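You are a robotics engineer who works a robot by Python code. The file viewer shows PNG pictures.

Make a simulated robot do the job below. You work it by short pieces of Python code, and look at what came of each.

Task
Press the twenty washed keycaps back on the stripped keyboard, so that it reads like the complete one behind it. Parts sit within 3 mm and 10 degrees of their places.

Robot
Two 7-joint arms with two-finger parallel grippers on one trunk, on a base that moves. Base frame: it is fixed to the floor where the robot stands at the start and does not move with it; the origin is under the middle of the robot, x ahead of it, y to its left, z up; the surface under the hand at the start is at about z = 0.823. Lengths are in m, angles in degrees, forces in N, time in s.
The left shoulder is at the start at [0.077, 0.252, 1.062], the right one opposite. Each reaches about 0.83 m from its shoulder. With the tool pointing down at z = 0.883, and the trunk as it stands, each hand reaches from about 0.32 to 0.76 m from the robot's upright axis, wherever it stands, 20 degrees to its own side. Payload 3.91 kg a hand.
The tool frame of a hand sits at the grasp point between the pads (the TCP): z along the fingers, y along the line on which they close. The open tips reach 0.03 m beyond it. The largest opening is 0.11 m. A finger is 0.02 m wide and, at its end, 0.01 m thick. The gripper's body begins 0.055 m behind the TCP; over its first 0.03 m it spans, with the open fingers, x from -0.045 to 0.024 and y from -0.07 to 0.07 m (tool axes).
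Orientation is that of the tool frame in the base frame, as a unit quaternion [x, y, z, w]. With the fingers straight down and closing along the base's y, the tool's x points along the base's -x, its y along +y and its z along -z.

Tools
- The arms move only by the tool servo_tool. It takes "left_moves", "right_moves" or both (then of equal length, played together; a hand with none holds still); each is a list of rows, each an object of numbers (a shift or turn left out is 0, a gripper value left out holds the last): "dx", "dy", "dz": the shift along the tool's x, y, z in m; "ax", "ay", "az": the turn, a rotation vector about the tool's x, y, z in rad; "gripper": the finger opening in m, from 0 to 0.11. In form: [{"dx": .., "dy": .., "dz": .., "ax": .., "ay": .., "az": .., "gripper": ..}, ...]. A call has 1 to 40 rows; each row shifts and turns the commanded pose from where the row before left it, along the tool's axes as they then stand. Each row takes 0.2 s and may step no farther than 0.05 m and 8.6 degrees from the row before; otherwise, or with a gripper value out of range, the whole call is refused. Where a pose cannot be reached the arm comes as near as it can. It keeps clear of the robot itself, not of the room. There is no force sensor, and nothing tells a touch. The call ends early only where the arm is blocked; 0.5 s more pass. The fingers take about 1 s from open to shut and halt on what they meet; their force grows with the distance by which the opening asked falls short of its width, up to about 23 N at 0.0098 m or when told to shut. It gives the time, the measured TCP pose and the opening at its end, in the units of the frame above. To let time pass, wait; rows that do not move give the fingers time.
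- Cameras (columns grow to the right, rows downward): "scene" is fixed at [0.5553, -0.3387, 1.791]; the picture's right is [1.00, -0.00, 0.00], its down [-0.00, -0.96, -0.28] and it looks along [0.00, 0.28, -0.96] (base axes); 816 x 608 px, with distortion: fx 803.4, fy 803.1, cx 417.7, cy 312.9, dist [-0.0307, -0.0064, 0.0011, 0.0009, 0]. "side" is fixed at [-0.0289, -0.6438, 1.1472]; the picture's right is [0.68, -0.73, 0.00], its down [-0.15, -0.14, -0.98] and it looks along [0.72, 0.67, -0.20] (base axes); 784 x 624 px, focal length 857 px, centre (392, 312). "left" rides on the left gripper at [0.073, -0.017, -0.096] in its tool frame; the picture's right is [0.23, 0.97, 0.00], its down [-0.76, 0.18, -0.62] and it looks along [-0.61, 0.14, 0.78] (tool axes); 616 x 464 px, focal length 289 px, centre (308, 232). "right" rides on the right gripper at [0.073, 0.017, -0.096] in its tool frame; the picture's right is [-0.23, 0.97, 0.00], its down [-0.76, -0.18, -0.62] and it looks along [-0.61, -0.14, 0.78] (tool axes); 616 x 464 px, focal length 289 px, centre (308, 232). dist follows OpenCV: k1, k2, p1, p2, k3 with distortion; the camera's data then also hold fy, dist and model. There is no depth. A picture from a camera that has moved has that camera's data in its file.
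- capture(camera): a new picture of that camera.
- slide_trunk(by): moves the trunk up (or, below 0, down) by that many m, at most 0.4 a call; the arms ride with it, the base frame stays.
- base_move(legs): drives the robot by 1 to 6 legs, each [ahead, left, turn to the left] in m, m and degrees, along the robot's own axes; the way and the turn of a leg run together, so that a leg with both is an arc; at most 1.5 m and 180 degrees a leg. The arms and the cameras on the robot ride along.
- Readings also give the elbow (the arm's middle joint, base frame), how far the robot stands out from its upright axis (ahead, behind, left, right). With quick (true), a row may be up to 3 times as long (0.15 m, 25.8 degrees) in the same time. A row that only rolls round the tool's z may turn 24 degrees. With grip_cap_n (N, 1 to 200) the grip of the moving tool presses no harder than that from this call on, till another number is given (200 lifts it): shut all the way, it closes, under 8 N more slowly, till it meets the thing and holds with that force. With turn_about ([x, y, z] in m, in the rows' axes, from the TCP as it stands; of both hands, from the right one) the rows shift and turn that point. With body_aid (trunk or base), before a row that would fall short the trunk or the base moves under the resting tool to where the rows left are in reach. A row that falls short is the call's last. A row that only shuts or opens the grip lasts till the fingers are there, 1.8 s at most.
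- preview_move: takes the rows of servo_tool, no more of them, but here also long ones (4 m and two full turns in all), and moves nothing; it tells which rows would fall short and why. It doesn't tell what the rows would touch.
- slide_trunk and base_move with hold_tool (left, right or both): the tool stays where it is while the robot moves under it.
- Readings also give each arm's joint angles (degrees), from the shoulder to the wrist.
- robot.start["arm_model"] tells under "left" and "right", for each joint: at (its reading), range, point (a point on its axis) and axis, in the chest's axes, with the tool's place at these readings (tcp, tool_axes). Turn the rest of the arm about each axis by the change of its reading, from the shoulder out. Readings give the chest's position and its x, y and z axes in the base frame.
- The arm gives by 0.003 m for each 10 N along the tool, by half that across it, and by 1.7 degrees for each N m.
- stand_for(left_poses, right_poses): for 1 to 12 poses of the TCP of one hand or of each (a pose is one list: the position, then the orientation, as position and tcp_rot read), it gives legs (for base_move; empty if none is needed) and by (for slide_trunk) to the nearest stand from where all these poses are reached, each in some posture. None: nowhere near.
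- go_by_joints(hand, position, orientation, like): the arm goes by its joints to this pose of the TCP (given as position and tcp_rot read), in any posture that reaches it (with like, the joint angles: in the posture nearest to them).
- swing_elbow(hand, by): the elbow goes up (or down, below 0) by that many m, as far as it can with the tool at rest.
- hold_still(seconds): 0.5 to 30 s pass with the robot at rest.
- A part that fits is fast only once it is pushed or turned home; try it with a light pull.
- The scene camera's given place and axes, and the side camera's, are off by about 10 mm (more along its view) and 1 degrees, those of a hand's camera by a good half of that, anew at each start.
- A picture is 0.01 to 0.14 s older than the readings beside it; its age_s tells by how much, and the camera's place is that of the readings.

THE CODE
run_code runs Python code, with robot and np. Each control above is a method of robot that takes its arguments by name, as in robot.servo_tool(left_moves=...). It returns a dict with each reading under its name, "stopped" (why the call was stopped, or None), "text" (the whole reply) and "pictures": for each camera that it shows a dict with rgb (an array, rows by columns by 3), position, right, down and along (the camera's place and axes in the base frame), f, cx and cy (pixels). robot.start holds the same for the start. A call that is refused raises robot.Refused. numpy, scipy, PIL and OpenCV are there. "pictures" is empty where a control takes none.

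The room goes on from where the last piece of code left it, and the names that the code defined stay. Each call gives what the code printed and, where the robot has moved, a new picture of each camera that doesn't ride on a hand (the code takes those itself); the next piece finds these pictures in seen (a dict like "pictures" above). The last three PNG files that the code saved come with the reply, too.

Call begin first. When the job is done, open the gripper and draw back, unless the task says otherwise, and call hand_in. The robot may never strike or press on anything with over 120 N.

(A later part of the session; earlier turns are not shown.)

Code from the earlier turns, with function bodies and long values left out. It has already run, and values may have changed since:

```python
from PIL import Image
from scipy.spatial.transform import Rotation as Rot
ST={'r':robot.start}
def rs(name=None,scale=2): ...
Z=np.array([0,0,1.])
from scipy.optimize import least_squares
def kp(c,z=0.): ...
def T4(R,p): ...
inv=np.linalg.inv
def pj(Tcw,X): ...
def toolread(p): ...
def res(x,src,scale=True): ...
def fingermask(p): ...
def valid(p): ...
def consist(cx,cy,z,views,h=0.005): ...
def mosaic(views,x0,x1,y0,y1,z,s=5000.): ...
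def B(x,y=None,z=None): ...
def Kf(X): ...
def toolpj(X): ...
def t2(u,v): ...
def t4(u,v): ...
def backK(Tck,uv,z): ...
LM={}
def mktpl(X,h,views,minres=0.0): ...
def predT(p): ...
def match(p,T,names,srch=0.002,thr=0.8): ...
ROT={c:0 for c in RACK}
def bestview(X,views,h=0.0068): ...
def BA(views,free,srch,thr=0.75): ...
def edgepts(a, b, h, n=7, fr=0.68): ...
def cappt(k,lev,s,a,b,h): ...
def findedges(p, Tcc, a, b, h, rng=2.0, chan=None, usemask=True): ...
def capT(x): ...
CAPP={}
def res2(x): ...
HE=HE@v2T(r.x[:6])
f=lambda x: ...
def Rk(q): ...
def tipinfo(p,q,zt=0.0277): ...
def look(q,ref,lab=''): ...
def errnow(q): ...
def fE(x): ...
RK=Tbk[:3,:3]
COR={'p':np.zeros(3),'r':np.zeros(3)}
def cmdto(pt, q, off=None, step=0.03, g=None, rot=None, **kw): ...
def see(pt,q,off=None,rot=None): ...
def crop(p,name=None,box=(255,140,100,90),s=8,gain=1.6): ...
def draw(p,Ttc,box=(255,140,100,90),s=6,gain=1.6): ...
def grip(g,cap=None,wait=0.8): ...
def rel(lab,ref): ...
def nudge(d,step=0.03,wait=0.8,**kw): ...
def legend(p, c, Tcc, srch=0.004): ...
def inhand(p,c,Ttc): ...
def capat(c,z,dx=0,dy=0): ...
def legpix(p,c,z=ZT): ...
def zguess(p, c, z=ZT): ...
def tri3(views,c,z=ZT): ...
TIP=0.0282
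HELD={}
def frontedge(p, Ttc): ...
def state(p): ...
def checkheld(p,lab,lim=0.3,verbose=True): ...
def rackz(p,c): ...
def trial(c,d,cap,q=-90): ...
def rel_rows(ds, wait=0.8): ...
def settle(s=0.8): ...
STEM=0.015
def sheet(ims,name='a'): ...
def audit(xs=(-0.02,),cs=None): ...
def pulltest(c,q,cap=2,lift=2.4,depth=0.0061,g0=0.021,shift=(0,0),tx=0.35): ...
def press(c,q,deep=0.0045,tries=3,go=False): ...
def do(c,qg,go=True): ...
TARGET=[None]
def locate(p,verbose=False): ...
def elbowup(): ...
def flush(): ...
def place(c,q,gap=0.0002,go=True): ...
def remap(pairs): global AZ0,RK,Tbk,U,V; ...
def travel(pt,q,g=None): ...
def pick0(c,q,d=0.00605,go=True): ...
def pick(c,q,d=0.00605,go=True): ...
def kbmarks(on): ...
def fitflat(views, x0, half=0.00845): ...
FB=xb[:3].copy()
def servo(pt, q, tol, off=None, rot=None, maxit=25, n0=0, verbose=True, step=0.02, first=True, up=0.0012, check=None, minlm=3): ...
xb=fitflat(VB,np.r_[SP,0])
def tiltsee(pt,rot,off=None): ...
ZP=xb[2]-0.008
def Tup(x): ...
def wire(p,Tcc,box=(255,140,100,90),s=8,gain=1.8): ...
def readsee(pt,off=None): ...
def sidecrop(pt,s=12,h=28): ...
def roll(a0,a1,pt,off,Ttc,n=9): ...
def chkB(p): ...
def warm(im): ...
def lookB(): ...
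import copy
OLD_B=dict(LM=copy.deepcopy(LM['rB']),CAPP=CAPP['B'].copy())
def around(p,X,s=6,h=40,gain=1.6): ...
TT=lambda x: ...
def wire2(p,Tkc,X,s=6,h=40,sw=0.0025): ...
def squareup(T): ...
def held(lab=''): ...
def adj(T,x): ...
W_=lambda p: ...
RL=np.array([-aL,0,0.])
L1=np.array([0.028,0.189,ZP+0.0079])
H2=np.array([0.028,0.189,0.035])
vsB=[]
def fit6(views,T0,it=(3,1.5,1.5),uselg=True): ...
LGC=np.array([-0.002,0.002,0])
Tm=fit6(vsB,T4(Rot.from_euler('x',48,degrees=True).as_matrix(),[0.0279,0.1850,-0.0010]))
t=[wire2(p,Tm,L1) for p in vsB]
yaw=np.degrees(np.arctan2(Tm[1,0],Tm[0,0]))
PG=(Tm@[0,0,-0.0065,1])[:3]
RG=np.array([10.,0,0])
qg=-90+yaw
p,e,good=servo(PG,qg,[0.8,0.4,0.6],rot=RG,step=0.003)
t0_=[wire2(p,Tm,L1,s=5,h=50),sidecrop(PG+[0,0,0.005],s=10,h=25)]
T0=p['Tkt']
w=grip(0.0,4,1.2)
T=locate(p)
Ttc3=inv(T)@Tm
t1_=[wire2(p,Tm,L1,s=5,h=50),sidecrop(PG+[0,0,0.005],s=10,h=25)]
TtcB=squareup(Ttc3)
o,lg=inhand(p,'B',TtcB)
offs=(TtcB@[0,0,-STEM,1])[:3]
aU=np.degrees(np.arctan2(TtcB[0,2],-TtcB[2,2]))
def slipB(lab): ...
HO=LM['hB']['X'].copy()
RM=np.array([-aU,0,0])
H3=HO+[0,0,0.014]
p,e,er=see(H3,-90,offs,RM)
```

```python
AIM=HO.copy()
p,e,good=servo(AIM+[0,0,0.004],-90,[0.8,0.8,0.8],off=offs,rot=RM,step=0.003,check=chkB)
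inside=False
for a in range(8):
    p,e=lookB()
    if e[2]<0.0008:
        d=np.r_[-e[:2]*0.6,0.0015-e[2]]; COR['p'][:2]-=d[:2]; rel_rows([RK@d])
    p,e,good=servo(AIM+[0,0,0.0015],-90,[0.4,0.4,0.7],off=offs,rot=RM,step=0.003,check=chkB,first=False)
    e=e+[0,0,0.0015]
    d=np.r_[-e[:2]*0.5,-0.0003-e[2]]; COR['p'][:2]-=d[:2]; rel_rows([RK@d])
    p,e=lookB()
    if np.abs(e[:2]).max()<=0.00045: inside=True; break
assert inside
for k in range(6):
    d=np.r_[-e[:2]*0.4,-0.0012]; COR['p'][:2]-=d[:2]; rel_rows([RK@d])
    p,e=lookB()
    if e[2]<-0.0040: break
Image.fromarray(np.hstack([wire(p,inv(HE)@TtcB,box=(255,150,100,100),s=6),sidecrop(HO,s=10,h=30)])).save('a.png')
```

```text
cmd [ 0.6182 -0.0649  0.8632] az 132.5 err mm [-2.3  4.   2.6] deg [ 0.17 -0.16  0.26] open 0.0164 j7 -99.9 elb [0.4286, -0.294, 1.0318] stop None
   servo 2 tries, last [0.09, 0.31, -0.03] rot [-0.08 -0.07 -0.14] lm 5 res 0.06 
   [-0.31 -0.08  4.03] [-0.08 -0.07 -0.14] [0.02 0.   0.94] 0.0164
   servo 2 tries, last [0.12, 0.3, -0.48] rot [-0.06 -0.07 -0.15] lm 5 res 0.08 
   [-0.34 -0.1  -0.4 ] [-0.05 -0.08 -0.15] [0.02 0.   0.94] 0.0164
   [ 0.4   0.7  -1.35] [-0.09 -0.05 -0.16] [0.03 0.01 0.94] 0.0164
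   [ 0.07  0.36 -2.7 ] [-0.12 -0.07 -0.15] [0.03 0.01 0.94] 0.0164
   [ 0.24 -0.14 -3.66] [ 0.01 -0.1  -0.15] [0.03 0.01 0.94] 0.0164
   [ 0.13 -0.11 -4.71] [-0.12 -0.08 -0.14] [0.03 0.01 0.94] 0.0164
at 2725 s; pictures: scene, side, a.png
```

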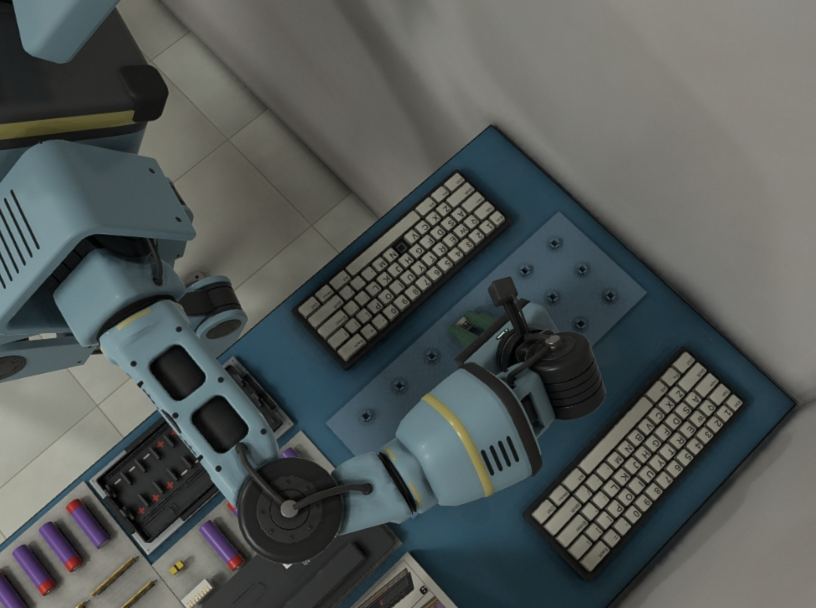

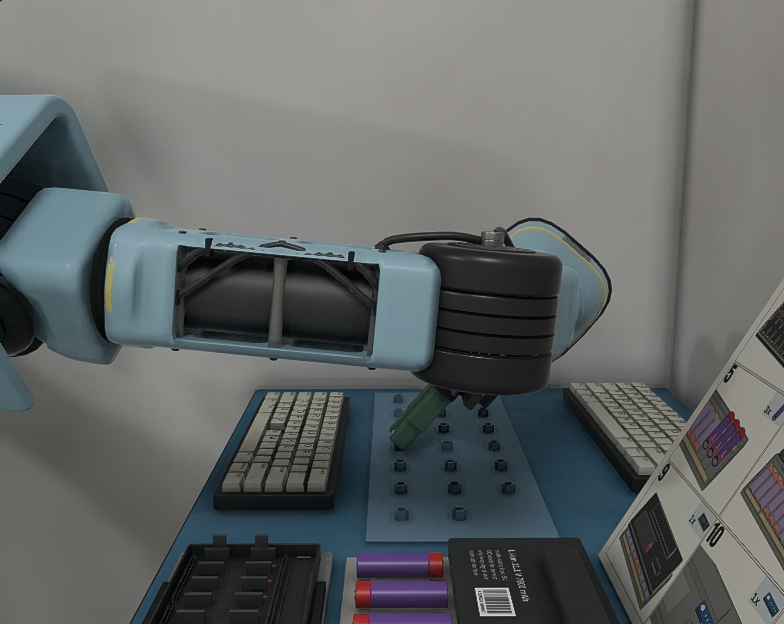

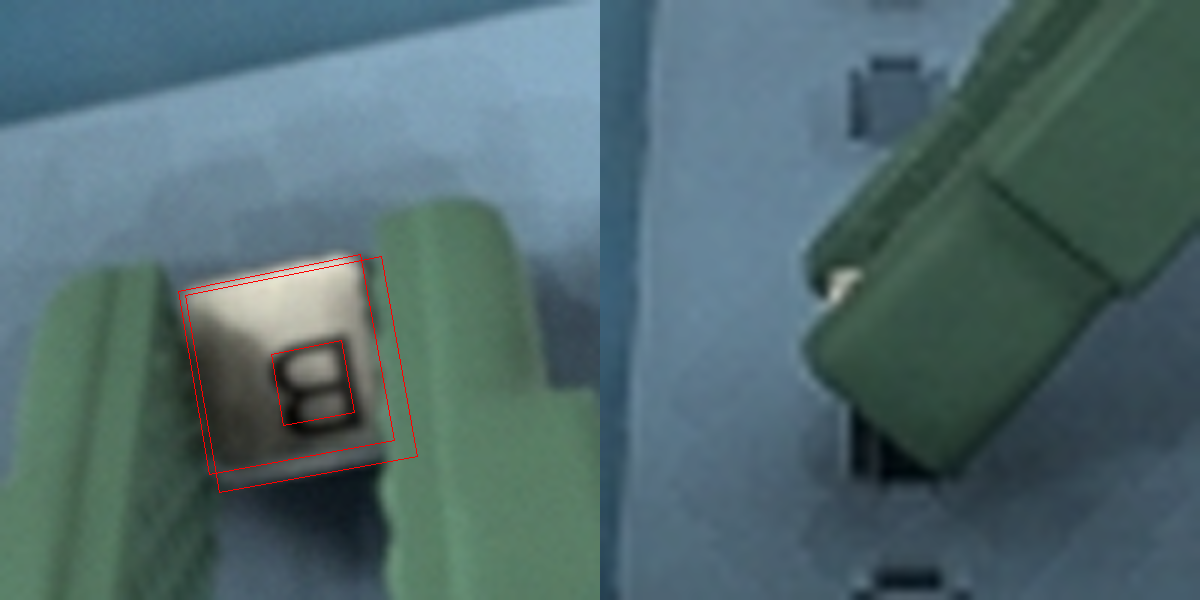

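```python
print(grip(0.028))
rel_rows([Z*0.003,Z*0.005,Z*0.008,Z*0.01,Z*0.014])
P0=HO+[0,0,0.045]; LM['hB']['on']=False
cmdto(P0,-90,rot=RM,step=0.015)
for a in (-30,-20,-10): cmdto(P0,-90,rot=np.array([a,0,0.]),step=0.015)
cmdto(P0,-90,step=0.015,g=0.05); settle()
vs=[]; C=OLD_B['CAPP'][:3].copy()
for q,dv,z in ((-90,0.05,0.02),(-90,0.02,0.012),(-270,0,0.025),(-270,0,0.008)):
    cmdto(C+[0,dv,z],q,step=0.015); settle(); p=rs(); locate(p); vs.append(p)
    print(q,z,legend(p,'B',p['Tck']@capT(np.r_[C,0])),p['nlm'],round(p['res'],2))
ob=[]
for p in vs:
    T=p['Tck']@capT(np.r_[C,0]); lg=legend(p,'B',T); ob.append((p,pj(T,[lg[0]/1000,lg[1]/1000,0])[0]))
r=least_squares(lambda x:np.concatenate([pj(p['Tck'],C+x)[0]-uv for p,uv in ob]),[0,0,0.],x_scale=1e-3); print(r.x*1000,r.fun.round(2))
CB=C+r.x; Tf=fit6(vs,capT(np.r_[CB,0]),it=(1.5,1.5))
Image.fromarray(np.hstack([wire2(p,capT(np.r_[CB,0]),CB) for p in (vs[1],vs[3])])).save('a.png')
```

```text
0.0282
cmd [ 0.6215 -0.0682  0.8941] az 132.5 err mm [-2.9  2.1  3.3] deg [ 0.13 -0.15  0.16] open 0.0282 j7 -97.3 elb [0.4252, -0.2919, 1.0359] stop None
cmd [ 0.6186 -0.065   0.8972] az 132.5 err mm [-2.4  3.   3.8] deg [ 0.39 -0.33  0.25] open 0.0282 j7 -92.2 elb [0.4234, -0.3002, 1.0466] stop None
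cmd [ 0.6156 -0.0617  0.8993] az 132.5 err mm [-2.4  3.   3.3] deg [ 0.31 -0.15  0.42] open 0.0282 j7 -86.5 elb [0.4179, -0.3021, 1.0527] stop None
cmd [ 0.609  -0.0547  0.901 ] az 132.5 err mm [-2.3  2.7  1.9] deg [ 0.06 -0.21  0.12] open 0.05 j7 -73.6 elb [0.4246, -0.2967, 1.0464] stop None
cmd [ 0.643  -0.0913  0.8843] az 132.5 err mm [-0.6  4.3  1.5] deg [ 0.26 -0.04  0.12] open 0.05 j7 -83.3 elb [0.417, -0.302, 1.0501] stop None
-90 0.02 [ 0.1639 -0.2686  0.957 ] 14 0.17
cmd [ 0.6226 -0.0693  0.8763] az 132.5 err mm [-1.9  4.6  1.3] deg [ 0.12 -0.36  0.12] open 0.05 j7 -77.4 elb [0.4187, -0.2993, 1.0465] stop None
-90 0.012 [ 0.0942 -0.2819  0.925 ] 11 0.12
cmd [ 0.609  -0.0547  0.8893] az -47.5 err mm [-1.6  2.4  2.8] deg [ 0.21 -0.15  0.12] open 0.05 j7 106.1 elb [0.4244, -0.2947, 1.0502] stop None
-270 0.025 [ 0.1011 -0.5267  0.9082] 10 0.13
cmd [ 0.609  -0.0547  0.8723] az -47.5 err mm [-1.5  1.8  3.6] deg [ 0.21 -0.15  0.23] open 0.05 j7 106.0 elb [0.424, -0.2987, 1.0468] stop None
-270 0.008 [ 0.0705 -0.5453  0.9272] 8 0.09
[ 0.1053 -0.3608  0.2773] [ 0.01 -0.1  -0.08  0.1  -0.06 -0.01 -0.02 -0.03]
fit [  0.49 113.07   3.95] [0.  0.4 0.5] 106 4 0.1
at 2744 s; pictures: scene, side, a.png
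```

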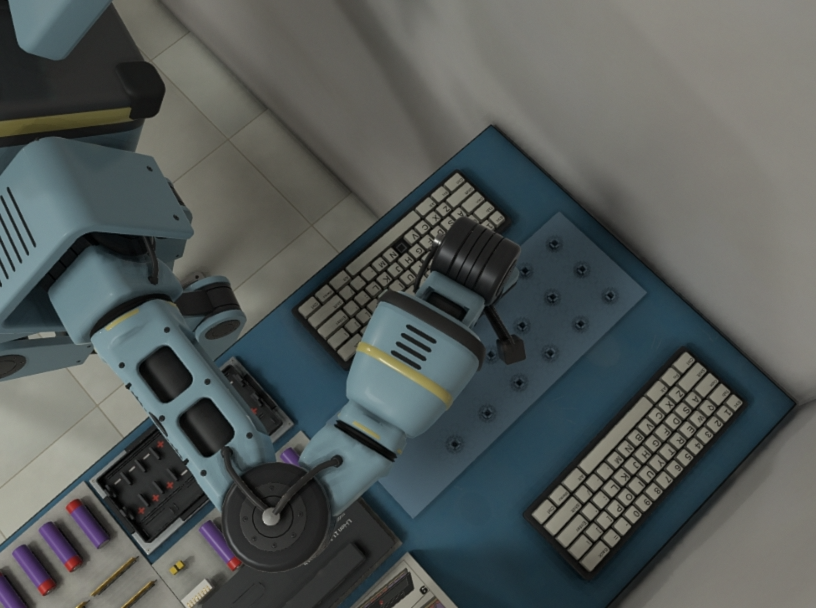

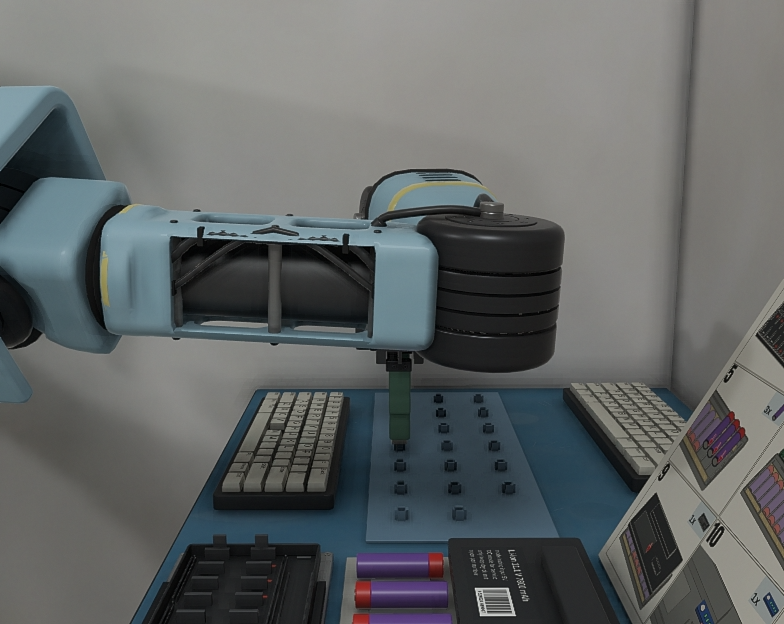

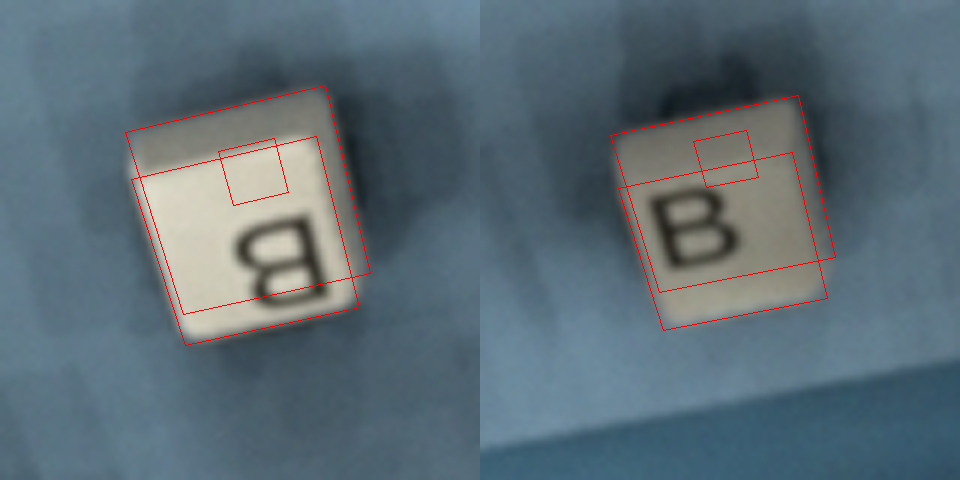

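```python
HC=OLD_B['CAPP'][:3].copy(); C=np.array([0.00045,0.11305,0.0040])
LM['rB']['X']=OLD_B['LM']['X']-OLD_B['CAPP'][:3]+C; CAPP['B'][:3]=C; LM['rB']['on']=False; TARGET[0]=None
q=-270; d=0.0071; c='B'
grip(0.026)
p,e,good=servo(C+[0,0,0.004],q,[1,1,1])
for k in range(2):
    p,e,good=servo(C+[0,0,-d],q,[0.6,0.4,0.25],step=0.004,first=(k==0))
    if good: break
assert good
T0=p['Tkt'].copy()
w=grip(0.0,4,1.2); p1=rs(); T1=locate(p1); mvd=(T1[:3,3]-T0[:3,3])*1000
Ttc=inv(T1)@capT(np.r_[C,0]); o,lg=inhand(p1,c,Ttc); depth=TIP-Ttc[2,3]
print('closed',w,'hand moved',mvd.round(2),'lm',p1['nlm'],'depth %.2f'%(depth*1000),'off',(o*1000).round(2),'lg',lg)
Ttc[:3,3]=o; o=inhand(p1,c,Ttc)[0]
HELD.clear(); HELD.update(c=c,Ttc=Ttc,off=o,fe=frontedge(p1,Ttc)[0],q=q,depth=depth,tiles=[draw(p1,Ttc,s=3)])
for k in range(3):
    p=rs(); T=locate(p); checkheld(p,'lift%d'%k); X=(T@np.r_[o,1])[:3]-HC
    if X[2]>0.0015: break
    dd=np.r_[-X[:2]*0.5,0.002]; COR['p'][:2]-=dd[:2]; rel_rows([RK@dd],0.6)
for k in range(6):
    rel_rows([Z*0.001,Z*0.001,-Z*0.001,-Z*0.001]*6,0.6); p=rs(); T=locate(p); checkheld(p,'wiggle%d'%k); X=(T@np.r_[o,1])[:3]-HC; print('     ',(X*1000).round(2))
Image.fromarray(np.hstack([draw(p1,Ttc,s=6),draw(p,Ttc,s=6)])).save('a.png')
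```

```text
cmd [ 0.6086 -0.0545  0.8683] az -47.5 err mm [-2.   3.4  2.6] deg [ 0.11 -0.1   0.23] open 0.0272 j7 105.9 elb [0.422, -0.3016, 1.0475] stop None
   servo 3 tries, last [-0.75, 0.4, -0.58] rot [ 0.02  0.15 -0.13] lm 9 res 0.07 
cmd [ 0.6082 -0.0548  0.8603] az -47.5 err mm [-1.5  2.9  3.8] deg [0.15 0.   0.23] open 0.0277 j7 106.0 elb [0.4207, -0.2985, 1.0488] stop None
   servo 25 tries, last [-0.26, -0.14, 1.35] rot [-0.09  0.14 -0.08] lm 9 res 0.09 NOT IN TOL [[-0.26, -0.21, -0.66], [-0.24, -0.19, -0.64], [-0.23, -0.08, -1.1], [-0.25, -0.16, 0.37], [-0.25, -0.18, 0.33], [-0.26, -0.14, 1.35]]
   servo 2 tries, last [-0.23, -0.12, -0.13] rot [-0.08  0.12 -0.09] lm 9 res 0.12 
closed 0.016 hand moved [ 0.03 -0.06  0.17] lm 9 depth 6.80 off [ 0.07  0.04 21.4 ] lg [-0.0475 -0.2032  0.9273]
   lift0 slip [-0. -0.] edge 0.00 px ncc 0.94 open 0.016
   lift1 slip [ 0.   -0.01] edge -0.01 px ncc 0.94 open 0.016
   wiggle0 slip [1.87 0.58] edge 2.81 px ncc 0.90 open 0.0156
Traceback (most recent call last):
  File "code108", line 21, in <module>
    rel_rows([Z*0.001,Z*0.001,-Z*0.001,-Z*0.001]*6,0.6); p=rs(); T=locate(p); checkheld(p,'wiggle%d'%k); X=(T@np.r_[o,1])[:3]-HC; print('     ',(X*1000).round(2))
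                                                                              ~~~~~~~~~^^^^^^^^^^^^^^^^
  File "code39", line 21, in checkheld
    if np.abs(sl).max()>lim or (abs(de)>0.8 and fe[1]>4): crop(p,'a'); raise RuntimeError(lab+': cap moved in the grip %s %.2f'%(sl,de))
                                                                       ^^^^^^^^^^^^^^^^^^^^^^^^^^^^^^^^^^^^^^^^^^^^^^^^^^^^^^^^^^^^^^^^^
RuntimeError: wiggle0: cap moved in the grip [ 1.8663  0.583  -0.0031] 2.81
at 2800 s; pictures: scene, side, a.png
```

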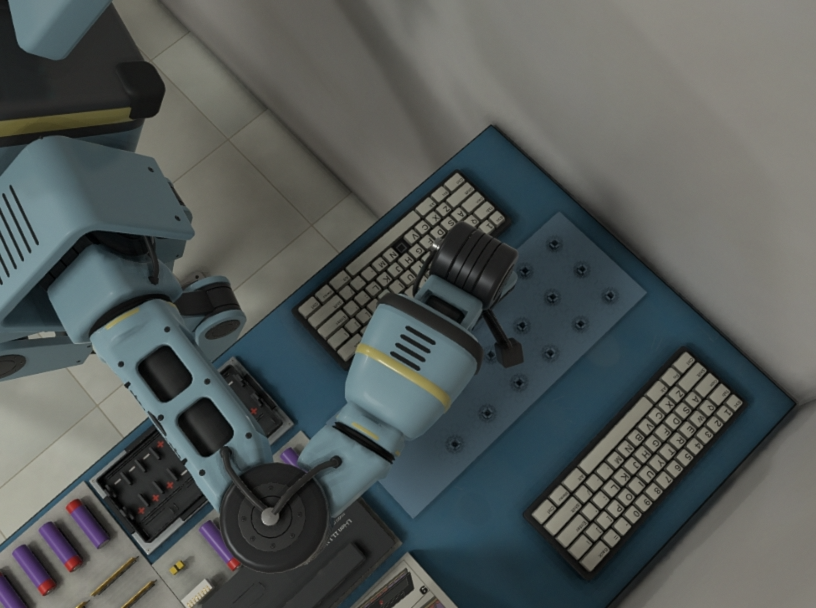

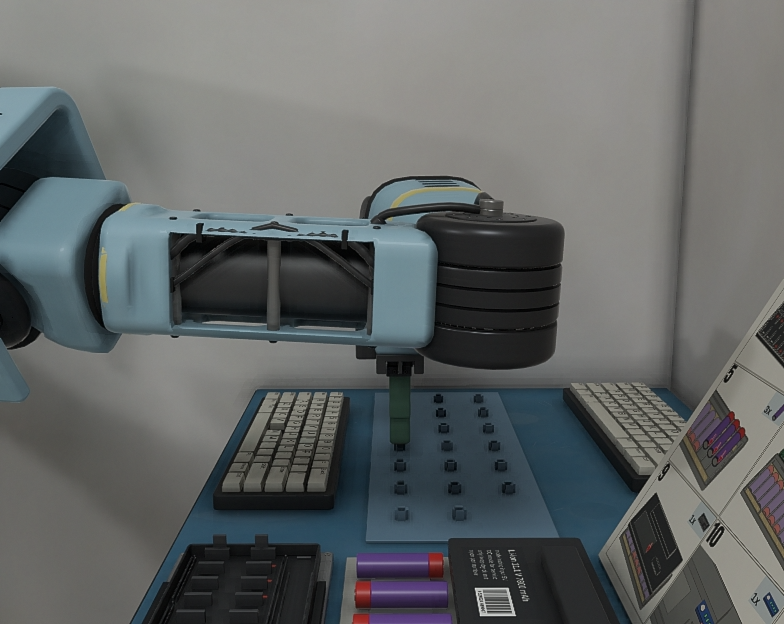

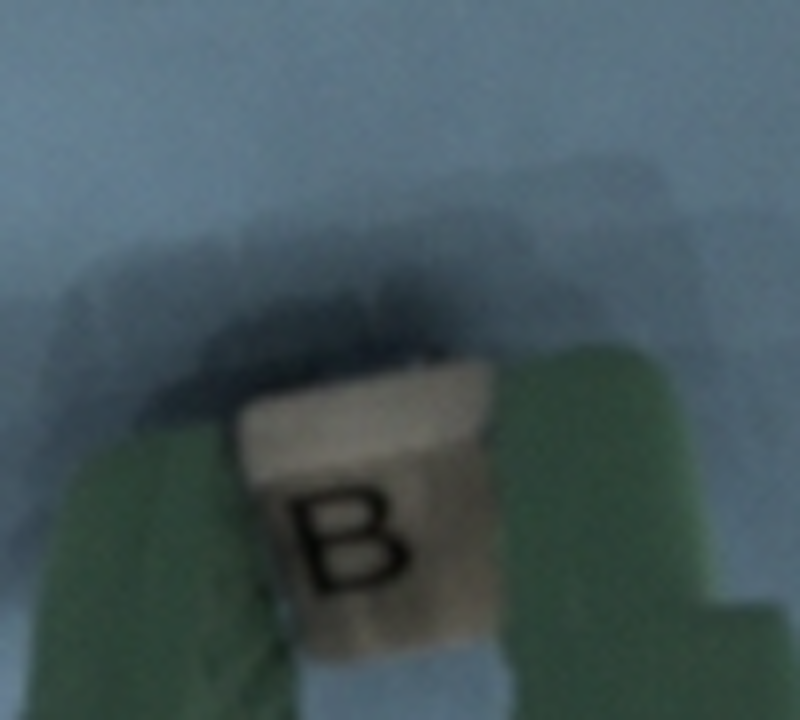

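```python
p=rs(); T=locate(p); tip=(T@[0,0,TIP,1])[:3]; print('tip rel cap top',((tip-C)*1000).round(2),'cap',rackz(p,'B'),legend(p,'B',p['Tck']@capT(np.r_[C,0])))
grip(0.026); p=rs(); locate(p); print('open: cap',rackz(p,'B'),legend(p,'B',p['Tck']@capT(np.r_[C,0])))
prof=[]
for d in (0.0015,0.0025,0.0035,0.0045,0.0055,0.0065,0.0075,0.0085):
    p,e,good=servo(C+[0,0,-d],-270,[0.6,0.45,0.5],step=0.004,verbose=False)
    w=grip(0.0,4,1.2); p=rs(); T=locate(p); tip=(T@[0,0,TIP,1])[:3]
    print('depth %.2f'%((C[2]-tip[2])*1000),'xy',((tip-C)[:2]*1000).round(2),'open',w,'cap',rackz(p,'B').round(2)); prof.append(((C[2]-tip[2]),w))
    grip(0.026)
```

```text
tip rel cap top [ 0.38  0.43 -3.23] cap [-0.16  0.36] [0.3751 0.0994 0.9103]
open: cap [-0.12  0.32] [0.3404 0.0731 0.8994]
cmd [ 0.6082 -0.0555  0.8654] az -47.5 err mm [-1.   2.4  3.3] deg [ 0.18 -0.51  0.33] open 0.0253 j7 105.9 elb [0.4195, -0.3005, 1.0498] stop None
depth 0.51 xy [-0.06 -0.36] open 0.0143 cap [-0.52 -0.1 ]
cmd [ 0.6083 -0.0545  0.8637] az -47.5 err mm [-2.2  4.6  3.3] deg [ 0.18 -0.51  0.33] open 0.0262 j7 106.0 elb [0.4222, -0.3006, 1.0474] stop None
depth 1.37 xy [-0.11 -0.41] open 0.0145 cap [-0.56 -0.17]
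cmd [ 0.6083 -0.0545  0.8627] az -47.5 err mm [-2.9  2.2  3.1] deg [0.3  0.06 0.23] open 0.0256 j7 105.7 elb [0.4217, -0.2986, 1.0488] stop None
depth 3.60 xy [0.36 0.29] open 0.0158 cap [-0.39  0.38]
cmd [ 0.6083 -0.0545  0.8617] az -47.5 err mm [-2.1  2.3  4.1] deg [0.3  0.06 0.23] open 0.0263 j7 105.8 elb [0.4196, -0.297, 1.047] stop None
depth 4.47 xy [0.34 0.3 ] open 0.0166 cap [-0.47  0.33]
cmd [ 0.6084 -0.0547  0.8602] az -47.5 err mm [-1.3  2.7  3.6] deg [0.3  0.06 0.23] open 0.0262 j7 105.7 elb [0.4165, -0.2987, 1.0496] stop None
depth 5.73 xy [0.26 0.26] open 0.016 cap [-0.42  0.25]
cmd [ 0.6084 -0.0547  0.8592] az -47.5 err mm [-1.1  2.   3.5] deg [0.3  0.06 0.23] open 0.0261 j7 105.7 elb [0.4209, -0.2981, 1.0471] stop None
depth 6.61 xy [0.4  0.72] open 0.0159 cap [-0.24  0.43]
cmd [ 0.6084 -0.0547  0.8582] az -47.5 err mm [-2.7  1.4  4.2] deg [0.41 0.02 0.23] open 0.0258 j7 105.6 elb [0.4203, -0.3, 1.0493] stop None
depth 7.00 xy [-0.53 -0.54] open 0.0162 cap [-0.57 -0.57]
cmd [ 0.6081 -0.0541  0.858 ] az -47.5 err mm [-1.5  3.2  3.3] deg [0.41 0.02 0.23] open 0.0261 j7 105.8 elb [0.42, -0.2986, 1.0422] stop None
depth 8.95 xy [0.23 0.25] open 0.0163 cap [-0.55  0.08]
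at 2857 s; pictures: scene, side
```

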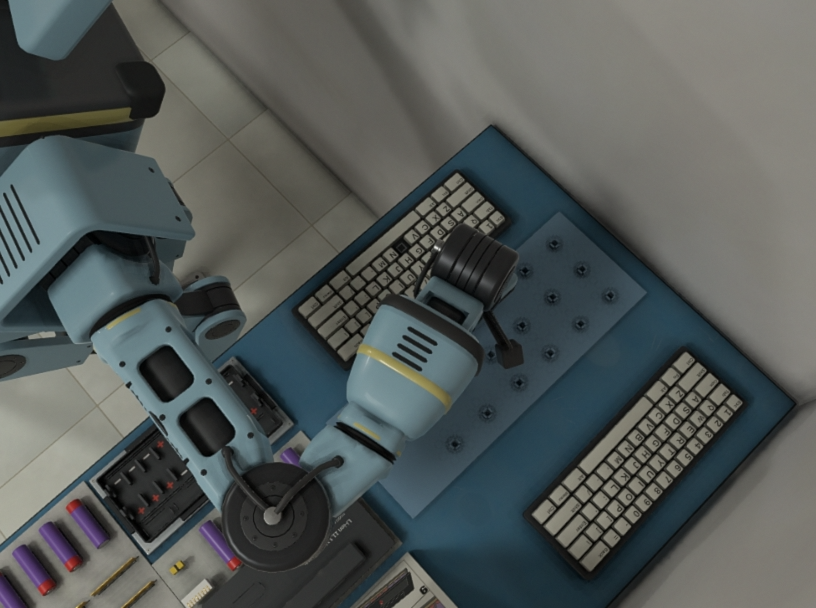

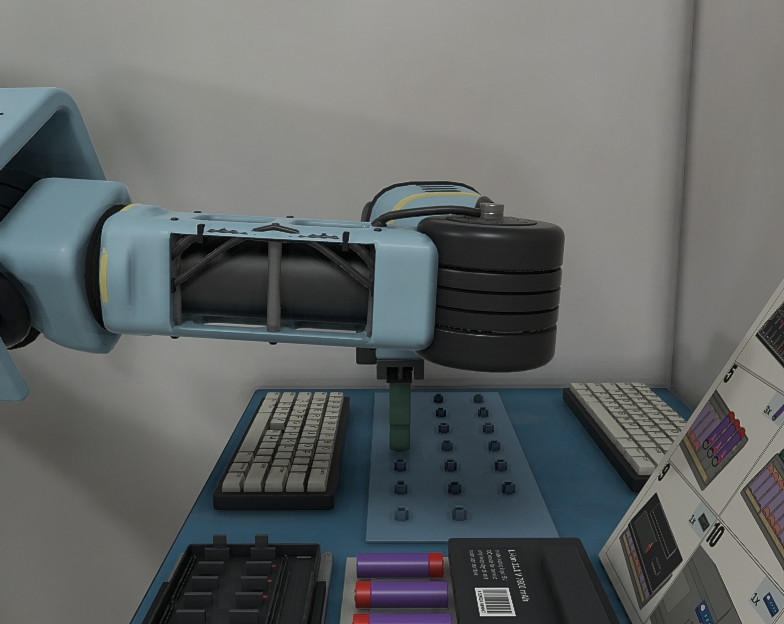

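```python
def gripB(d,F,tolz=0.3):
    for k in range(3):
        p,e,good=servo(np.r_[HC[:2],0.004-d],-270,[0.45,0.35,tolz],step=0.004,first=(k==0),verbose=False)
        if good: break
    w=grip(0.0,F,1.2); p1=rs(); T1=locate(p1)
    Ttc=inv(T1)@capT(np.r_[HC[:2],0.004,0]); o,lg=inhand(p1,'B',Ttc); depth=TIP-Ttc[2,3]
    Ttc[:3,3]=o; o=inhand(p1,'B',Ttc)[0]
    print('closed',w,'depth %.2f'%(depth*1000),'off',(o*1000).round(2),good)
    HELD.clear(); HELD.update(c='B',Ttc=Ttc,off=o,fe=frontedge(p1,Ttc)[0],q=-270,depth=depth,tiles=[draw(p1,Ttc,s=3)])
def stB(lab):
    p=rs(); T=locate(p); o,lg,fe=state(p); X=(T@np.r_[HELD['off'],1])[:3]-HC
    sl=(o-HELD['off'])*1000 if o is not None else np.full(3,9.)
    print('   ',lab,'slip',sl[:2].round(2),'edge %.2f'%(fe[0]-HELD['fe']),'open',p['open'],'at',(X*1000).round(2)); return X,np.abs(sl).max()<0.45
def centreB(z):
    for k in range(8):
        X,ok=stB('centre')
        if not ok or (np.abs(X[:2]).max()<0.00035 and abs(X[2]-z)<0.0008): return ok
        dd=np.r_[-X[:2]*0.5,np.clip(z-X[2],-0.002,0.002)]; COR['p'][:2]-=dd[:2]; rel_rows([RK@dd],0.6)
    return stB('centre')[1]
for d in (0.006,0.0076):
    gripB(d,3)
    if centreB(0.0025):
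        for F in (4,5,6,8,11,15):
            grip(0.0,F,0.8)
            if not stB('%d N'%F)[1]: break
    grip(0.026,4); rel_rows([Z*0.002])
```

```text
cmd [ 0.6089 -0.0554  0.8603] az -47.5 err mm [-2.6  3.7  3.1] deg [0.41 0.02 0.23] open 0.0261 j7 105.7 elb [0.4208, -0.2963, 1.0477] stop None
closed 0.0161 depth 5.87 off [ 0.02  0.13 22.33] True
    centre slip [0.01 0.  ] edge 0.06 open 0.0161 at [ 0.45 -0.11 -0.02]
    centre slip [ 0.01 -0.  ] edge -0.04 open 0.0161 at [ 0.46 -0.09  2.06]
    centre slip [ 0.01 -0.  ] edge 0.01 open 0.0161 at [-0.19 -0.82  1.97]
    centre slip [0.01 0.01] edge 0.01 open 0.0161 at [-0.23 -0.87  1.97]
    centre slip [0.   0.01] edge 0.03 open 0.0161 at [-0.33  0.23  2.99]
    4 N slip [-0.  0.] edge 0.00 open 0.0161 at [-0.32  0.24  3.02]
    5 N slip [0.01 0.  ] edge 0.01 open 0.0161 at [-0.32  0.25  3.05]
    6 N slip [ 0. -0.] edge 0.03 open 0.0161 at [-0.32  0.25  3.05]
    8 N slip [0.01 0.  ] edge 0.04 open 0.0158 at [-0.32  0.24  3.08]
    11 N slip [-0.    0.01] edge -0.00 open 0.0156 at [-0.32  0.24  3.07]
    15 N slip [-0.    0.01] edge -0.01 open 0.0155 at [-0.33  0.24  3.07]
cmd [ 0.6085 -0.0546  0.8586] az -47.5 err mm [-4.1  2.5  3.8] deg [ 0.29 -0.12  0.33] open 0.0256 j7 106.1 elb [0.4199, -0.3003, 1.046] stop None
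closed 0.0162 depth 7.42 off [-0.18  0.01 20.78] True
    centre slip [-0.01  0.  ] edge 0.02 open 0.0162 at [ 0.32 -0.71 -0.02]
    centre slip [0.83 0.28] edge 1.34 open 0.0161 at [ 0.25 -0.69  2.07]
at 2895 s; pictures: scene, side
```

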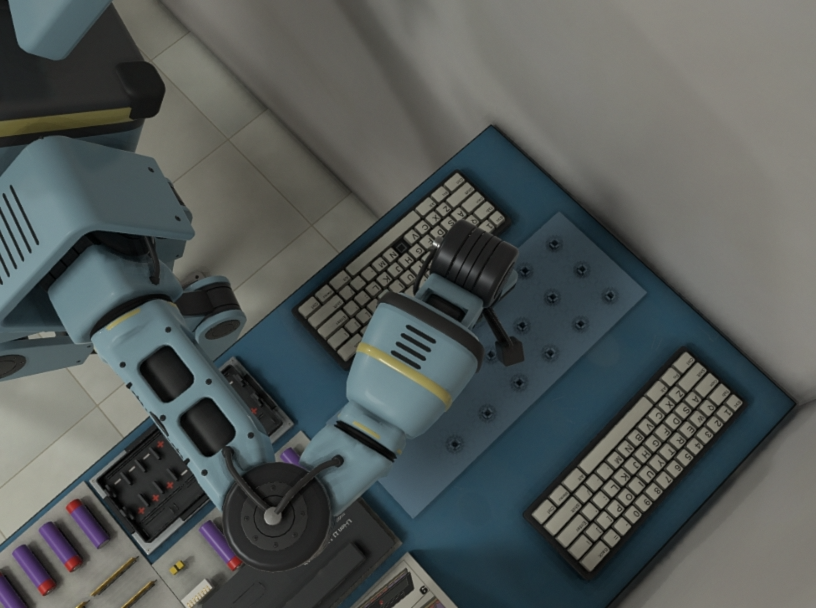

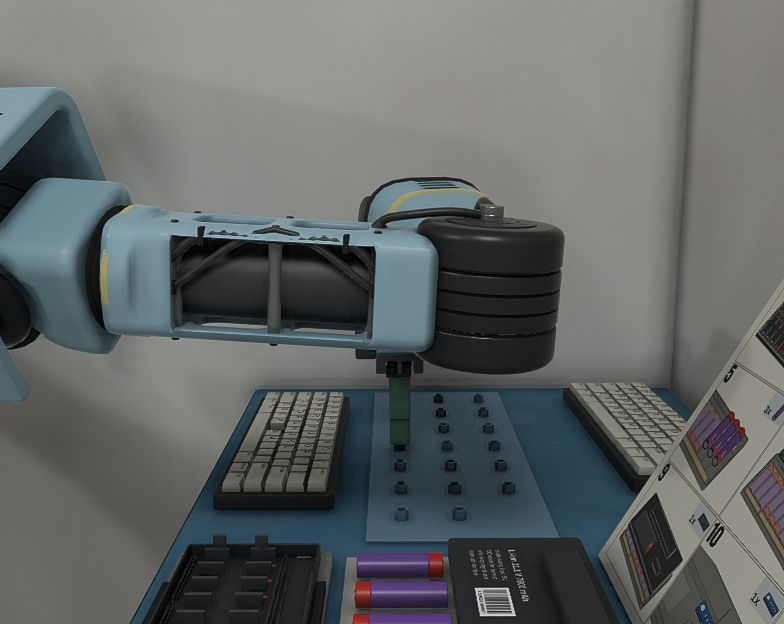

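```python
def wtest(d,F,n=5):
    print('--- depth',d,'force',F)
    gripB(d,4)
    if F>4: grip(0.0,F,0.8)
    ok=centreB(0.002)
    for k in range(n):
        if not ok: break
        rel_rows([Z*0.001,Z*0.001,-Z*0.001,-Z*0.001]*6,0.6); X,ok=stB('wiggle%d'%k)
    grip(0.026,4); rel_rows([Z*0.002]); return ok
RES=[(d,F,wtest(d,F)) for d,F in ((0.0063,12),(0.0074,12),(0.0063,4))]
print(RES)
```

```text
--- depth 0.0063 force 12
cmd [ 0.6089 -0.0542  0.8608] az -47.5 err mm [-2.5  2.   4. ] deg [ 0.29 -0.12  0.33] open 0.0259 j7 106.2 elb [0.421, -0.2986, 1.0484] stop None
closed 0.016 depth 5.34 off [-0.93  0.12 22.86] True
    centre slip [-0.01 -0.  ] edge -0.04 open 0.0159 at [ 0.32 -0.83 -0.01]
    centre slip [-0.01  0.  ] edge -0.01 open 0.0159 at [-0.16 -0.93  1.95]
    centre slip [-0.01 -0.  ] edge -0.03 open 0.0159 at [-0.2  -0.9   1.93]
    centre slip [-0.01 -0.  ] edge 0.02 open 0.0159 at [-0.28  0.26  1.94]
    wiggle0 slip [-0.01  0.  ] edge 0.02 open 0.0159 at [0.34 0.25 1.73]
    wiggle1 slip [-0.01  0.  ] edge -0.01 open 0.0159 at [-0.06  0.04  2.07]
    wiggle2 slip [-0.01 -0.01] edge 0.01 open 0.0159 at [0.75 0.24 1.94]
    wiggle3 slip [-0.01 -0.  ] edge 0.03 open 0.0159 at [0.04 0.25 2.35]
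    wiggle4 slip [-0.01  0.  ] edge 0.00 open 0.0159 at [0.7  0.26 1.21]
--- depth 0.0074 force 12
cmd [ 0.6099 -0.0558  0.8597] az -47.5 err mm [-2.5  3.4  3.1] deg [ 0.29 -0.12  0.23] open 0.0257 j7 105.9 elb [0.4226, -0.3003, 1.0477] stop None
closed 0.0162 depth 6.88 off [-0.12  0.01 21.32] True
    centre slip [-0. -0.] edge 0.02 open 0.0157 at [-0.14  0.25 -0.02]
    centre slip [0. 0.] edge -0.00 open 0.0157 at [-0.14  0.3   2.05]
    wiggle0 slip [-0. -0.] edge -0.02 open 0.0157 at [ 0.43 -0.41  1.91]
    wiggle1 slip [0.01 0.02] edge -0.01 open 0.0157 at [-0.71  0.37  0.7 ]
    wiggle2 slip [0. 0.] edge 0.02 open 0.0157 at [-0.2   0.4   1.24]
    wiggle3 slip [0.01 0.01] edge 0.01 open 0.0157 at [-0.51  0.38  1.84]
    wiggle4 slip [ 0.01 -0.  ] edge -0.02 open 0.0157 at [-0.18  0.35  2.87]
--- depth 0.0063 force 4
cmd [ 0.6093 -0.0541  0.8603] az -47.5 err mm [-0.9  2.4  4.4] deg [ 0.24 -0.23 -0.03] open 0.0258 j7 106.2 elb [0.4217, -0.2981, 1.0466] stop None
closed 0.0161 depth 6.28 off [ 0.05  0.03 21.92] True
    centre slip [ 0.   -0.01] edge -0.04 open 0.0161 at [-0.05  0.07 -0.02]
    centre slip [-0.01  0.  ] edge -0.05 open 0.0161 at [-0.57 -0.68  1.47]
    centre slip [-0.01  0.  ] edge -0.03 open 0.0161 at [0.06 0.08 2.48]
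    wiggle0 slip [0. 0.] edge -0.07 open 0.0161 at [-0.12 -0.77  2.71]
    wiggle1 slip [0.01 0.  ] edge -0.05 open 0.0161 at [-0.27 -0.71  2.06]
    wiggle2 slip [ 0.   -0.01] edge -0.02 open 0.0161 at [-0.15  0.01  2.39]
    wiggle3 slip [-0. -0.] edge 0.03 open 0.0161 at [-0.49  0.15  1.12]
    wiggle4 slip [ 0. -0.] edge -0.07 open 0.0161 at [ 0.03 -0.39  2.37]
[(0.0063, 12, np.True_), (0.0074, 12, np.True_), (0.0063, 4, np.True_)]
at 3046 s; pictures: scene, side
```

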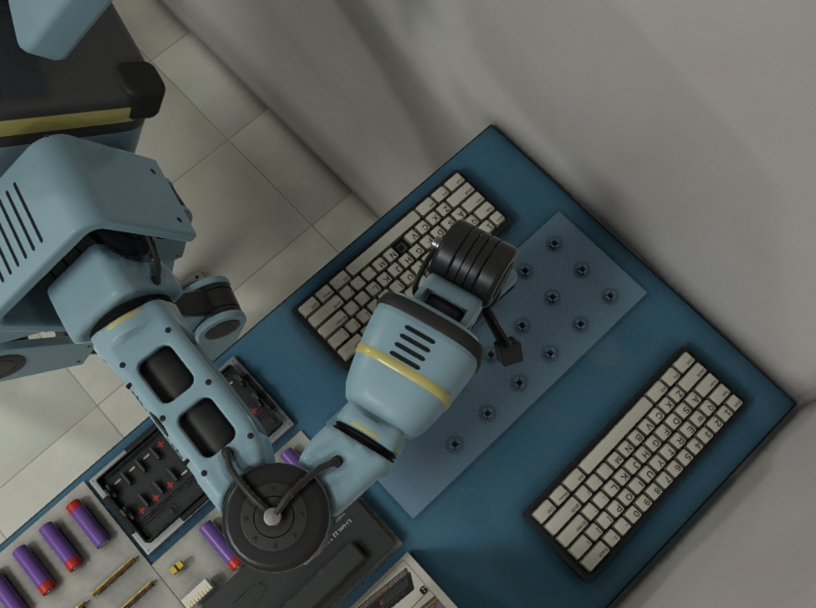

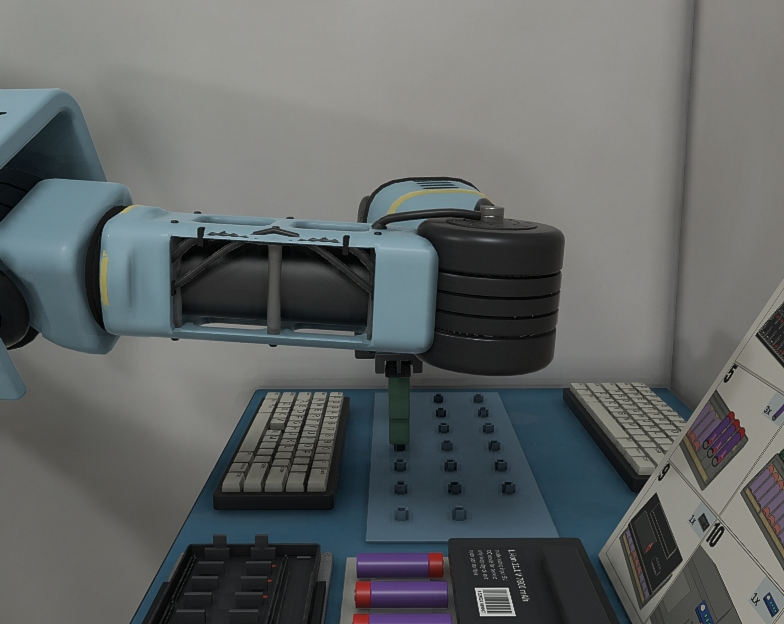

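```python
for k in range(6):
    gripB(0.0066,4)
    if 0.0062<HELD['depth']<0.0068 and abs(HELD['off'][0])<0.0008: break
    grip(0.026); rel_rows([Z*0.003])
else: raise RuntimeError('no good grip')
grip(0.0,12,0.8)
ok=centreB(0.002)
for k in range(5):
    if not ok: break
    rel_rows([Z*0.001,Z*0.001,-Z*0.001,-Z*0.001]*6,0.6); X,ok=stB('wiggle%d'%k)
print(ok,HELD['depth'],ST['r']['right_elbow'])
p=rs(); Image.fromarray(draw(p,HELD['Ttc'],s=7)).save('a.png')
```

```text
cmd [ 0.609  -0.0541  0.8595] az -47.5 err mm [-1.9  1.6  3.3] deg [ 0.39 -0.17 -0.13] open 0.0261 j7 106.5 elb [0.4232, -0.2986, 1.0463] stop None
closed 0.016 depth 6.74 off [-0.33  0.04 21.46] True
    centre slip [-0.    0.01] edge -0.03 open 0.0158 at [-0.31 -0.46 -0.02]
    centre slip [-0.   -0.01] edge -0.03 open 0.0158 at [ 0.53 -0.42  2.14]
    centre slip [0.01 0.01] edge 0.03 open 0.0158 at [0.12 0.23 1.9 ]
    wiggle0 slip [0.   0.01] edge -0.01 open 0.0158 at [-0.23  0.35  2.77]
    wiggle1 slip [0.   0.01] edge -0.03 open 0.0158 at [ 0.42 -0.05  1.36]
    wiggle2 slip [0.   0.01] edge -0.02 open 0.0158 at [ 0.45 -0.15  1.46]
    wiggle3 slip [0.01 0.01] edge 0.01 open 0.0158 at [0.39 0.33 1.54]
    wiggle4 slip [0.   0.02] edge 0.02 open 0.0158 at [0.42 0.29 0.99]
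True 0.006736964672103281 [0.4206, -0.2955, 1.0444]
at 3101 s; pictures: scene, side, a.png
```

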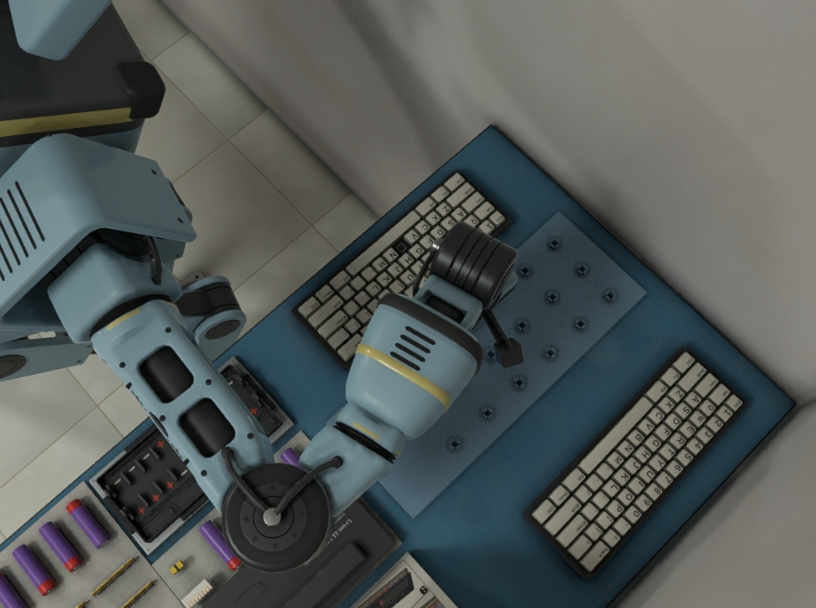

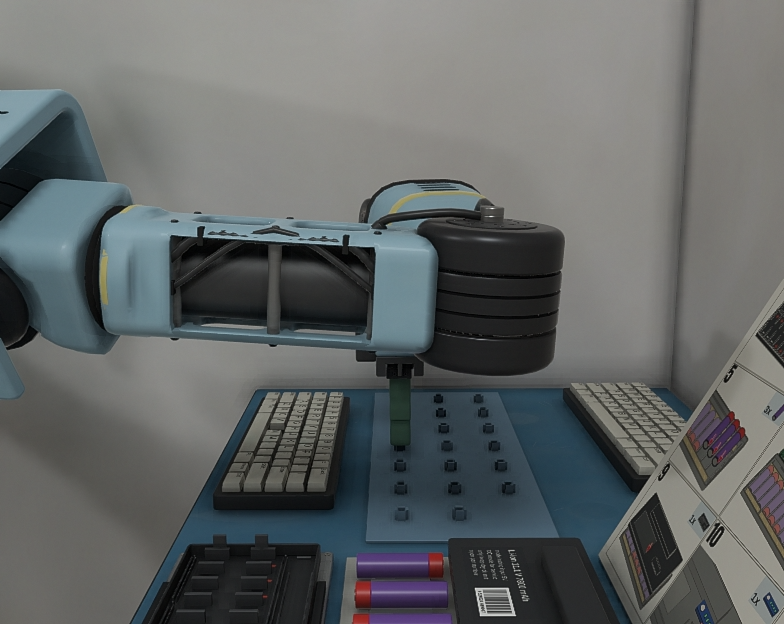

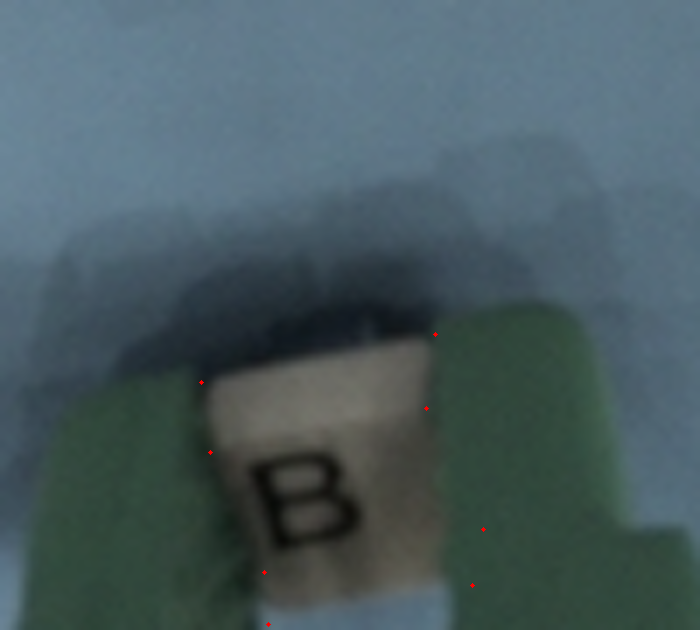

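```python
for k in range(9):
    X,ok=stB('lift'); assert ok
    if X[2]>0.009: break
    dd=np.r_[-X[:2]*0.5,0.002]; COR['p'][:2]-=dd[:2]; rel_rows([RK@dd],0.6)
offs=HELD['off']+HELD['Ttc'][:3,:3]@[0,0,-STEM]
A0=np.r_[HC[:2],0.017]; A1=kp('B')+[0,0,0.017]
cmdto(A0,-270,off=offs,step=0.003); settle(0.5); assert stB('up')[1]
kbmarks(True)
for n in LM:
    if n[0]=='h': LM[n]['on']=False
for s in np.linspace(0,1,6)[1:]:
    pt=A0+(A1-A0)*s; cmdto(pt,-270,off=offs,step=0.004); settle(0.5)
    p,e,er=see(pt,-270,offs); checkheld(p,'leg %.1f'%s); print('      ',(e*1000).round(2),er.round(2),p['nlm'],round(p['res'],2),ST['r']['right_elbow'])
    if p['nlm']>=5: COR['p']=COR['p']+e*0.7
rs('a',2);
```

```text
lift slip [-0.    0.01] edge 0.02 open 0.0158 at [0.42 0.29 0.99]
    lift slip [0.01 0.01] edge -0.01 open 0.0158 at [0.47 0.35 3.53]
    lift slip [0.01 0.01] edge 0.00 open 0.0158 at [-0.18 -0.46  6.43]
    lift slip [0.   0.01] edge 0.07 open 0.0158 at [ 0.55 -1.12  7.47]
    lift slip [0.01 0.01] edge 0.12 open 0.0158 at [0.45 0.34 9.48]
cmd [ 0.6107 -0.0551  0.8873] az -47.5 err mm [-3.8  2.7  4.2] deg [ 0.34 -0.27  0.12] open 0.0002 j7 106.3 elb [0.4194, -0.2981, 1.0478] stop None
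    up slip [9. 9.] edge -1.48 open 0.0002 at [ 0.36  0.55 28.59]
Traceback (most recent call last):
  File "code113", line 7, in <module>
    cmdto(A0,-270,off=offs,step=0.003); settle(0.5); assert stB('up')[1]
                                                            ~~~~~~~~~^^^
AssertionError
at 3108 s; pictures: scene, side
```

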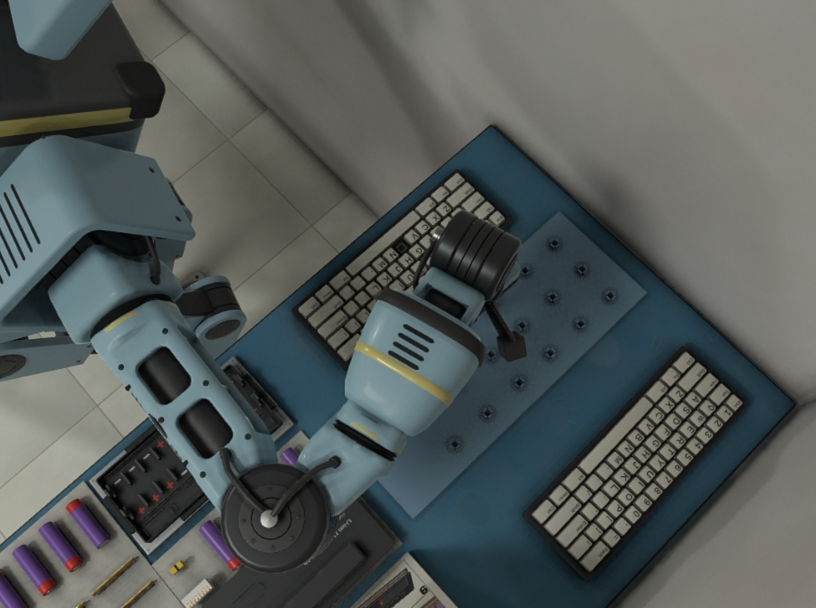

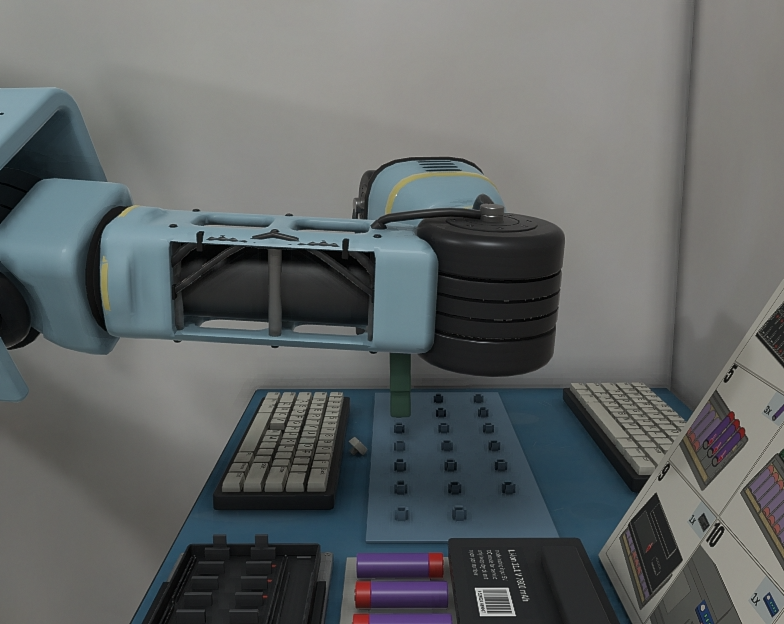

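```python
HELD.clear(); kbmarks(True)
for n in LM:
    if n[0]=='h': LM[n]['on']=True
grip(0.08,4,0.5)
vsB=[]
for q,pt in ((-270,[0.005,0.075,0.025]),(-270,[0.005,0.035,0.025]),(-180,[0.01,0.075,0.022]),(-90,[0.005,0.085,0.022]),(-90,[0.005,0.125,0.022])):
    cmdto(pt,q,step=0.02); settle(); p=rs(); locate(p); vsB.append(p); print(q,p['nlm'],round(p['res'],2))
G0=np.array([0.005,0.075,-0.008])
t=[around(p,G0,s=6)[0] for p in vsB]
Image.fromarray(np.vstack([np.hstack(t[:3]),np.hstack(t[3:]+[t[0]*0])])).save('a.png')
Image.fromarray(np.clip(vsB[2]['rgb']*1.5,0,255).astype(np.uint8)).resize((1232,928),Image.BICUBIC).save('b.png')
print(FB if 'FB' in globals() else None, xb if 'xb' in globals() else None)
```

```text
cmd [ 0.5807 -0.0299  0.8871] az -47.5 err mm [-1.   2.7  2.8] deg [ 0.19 -0.33  0.08] open 0.0799 j7 113.4 elb [0.4236, -0.2949, 1.0383] stop None
-270 16 0.11
cmd [ 0.5535 -0.0006  0.8871] az -47.5 err mm [1.6 1.5 4. ] deg [ 0.24 -0.23 -0.03] open 0.0799 j7 121.2 elb [0.4412, -0.2763, 1.0099] stop None
-270 18 0.09
cmd [ 0.5771 -0.0333  0.8841] az 42.5 err mm [-2.7  2.8  1.3] deg [ 0.19 -0.05  0.33] open 0.0799 j7 23.4 elb [0.4227, -0.2943, 1.0411] stop None
-180 14 0.21
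cmd [ 0.5875 -0.0372  0.8841] az 132.5 err mm [-2.1  1.6  3.1] deg [ 0.29 -0.12  0.12] open 0.0799 j7 -68.4 elb [0.4266, -0.2972, 1.0417] stop None
-90 22 0.06
-90 13 0.14
[-0.0116  0.1437 -0.0049] [ 0.028   0.1892 -0.0051  0.0036  0.0085]
at 3121 s; pictures: scene, side, a.png, b.png
```

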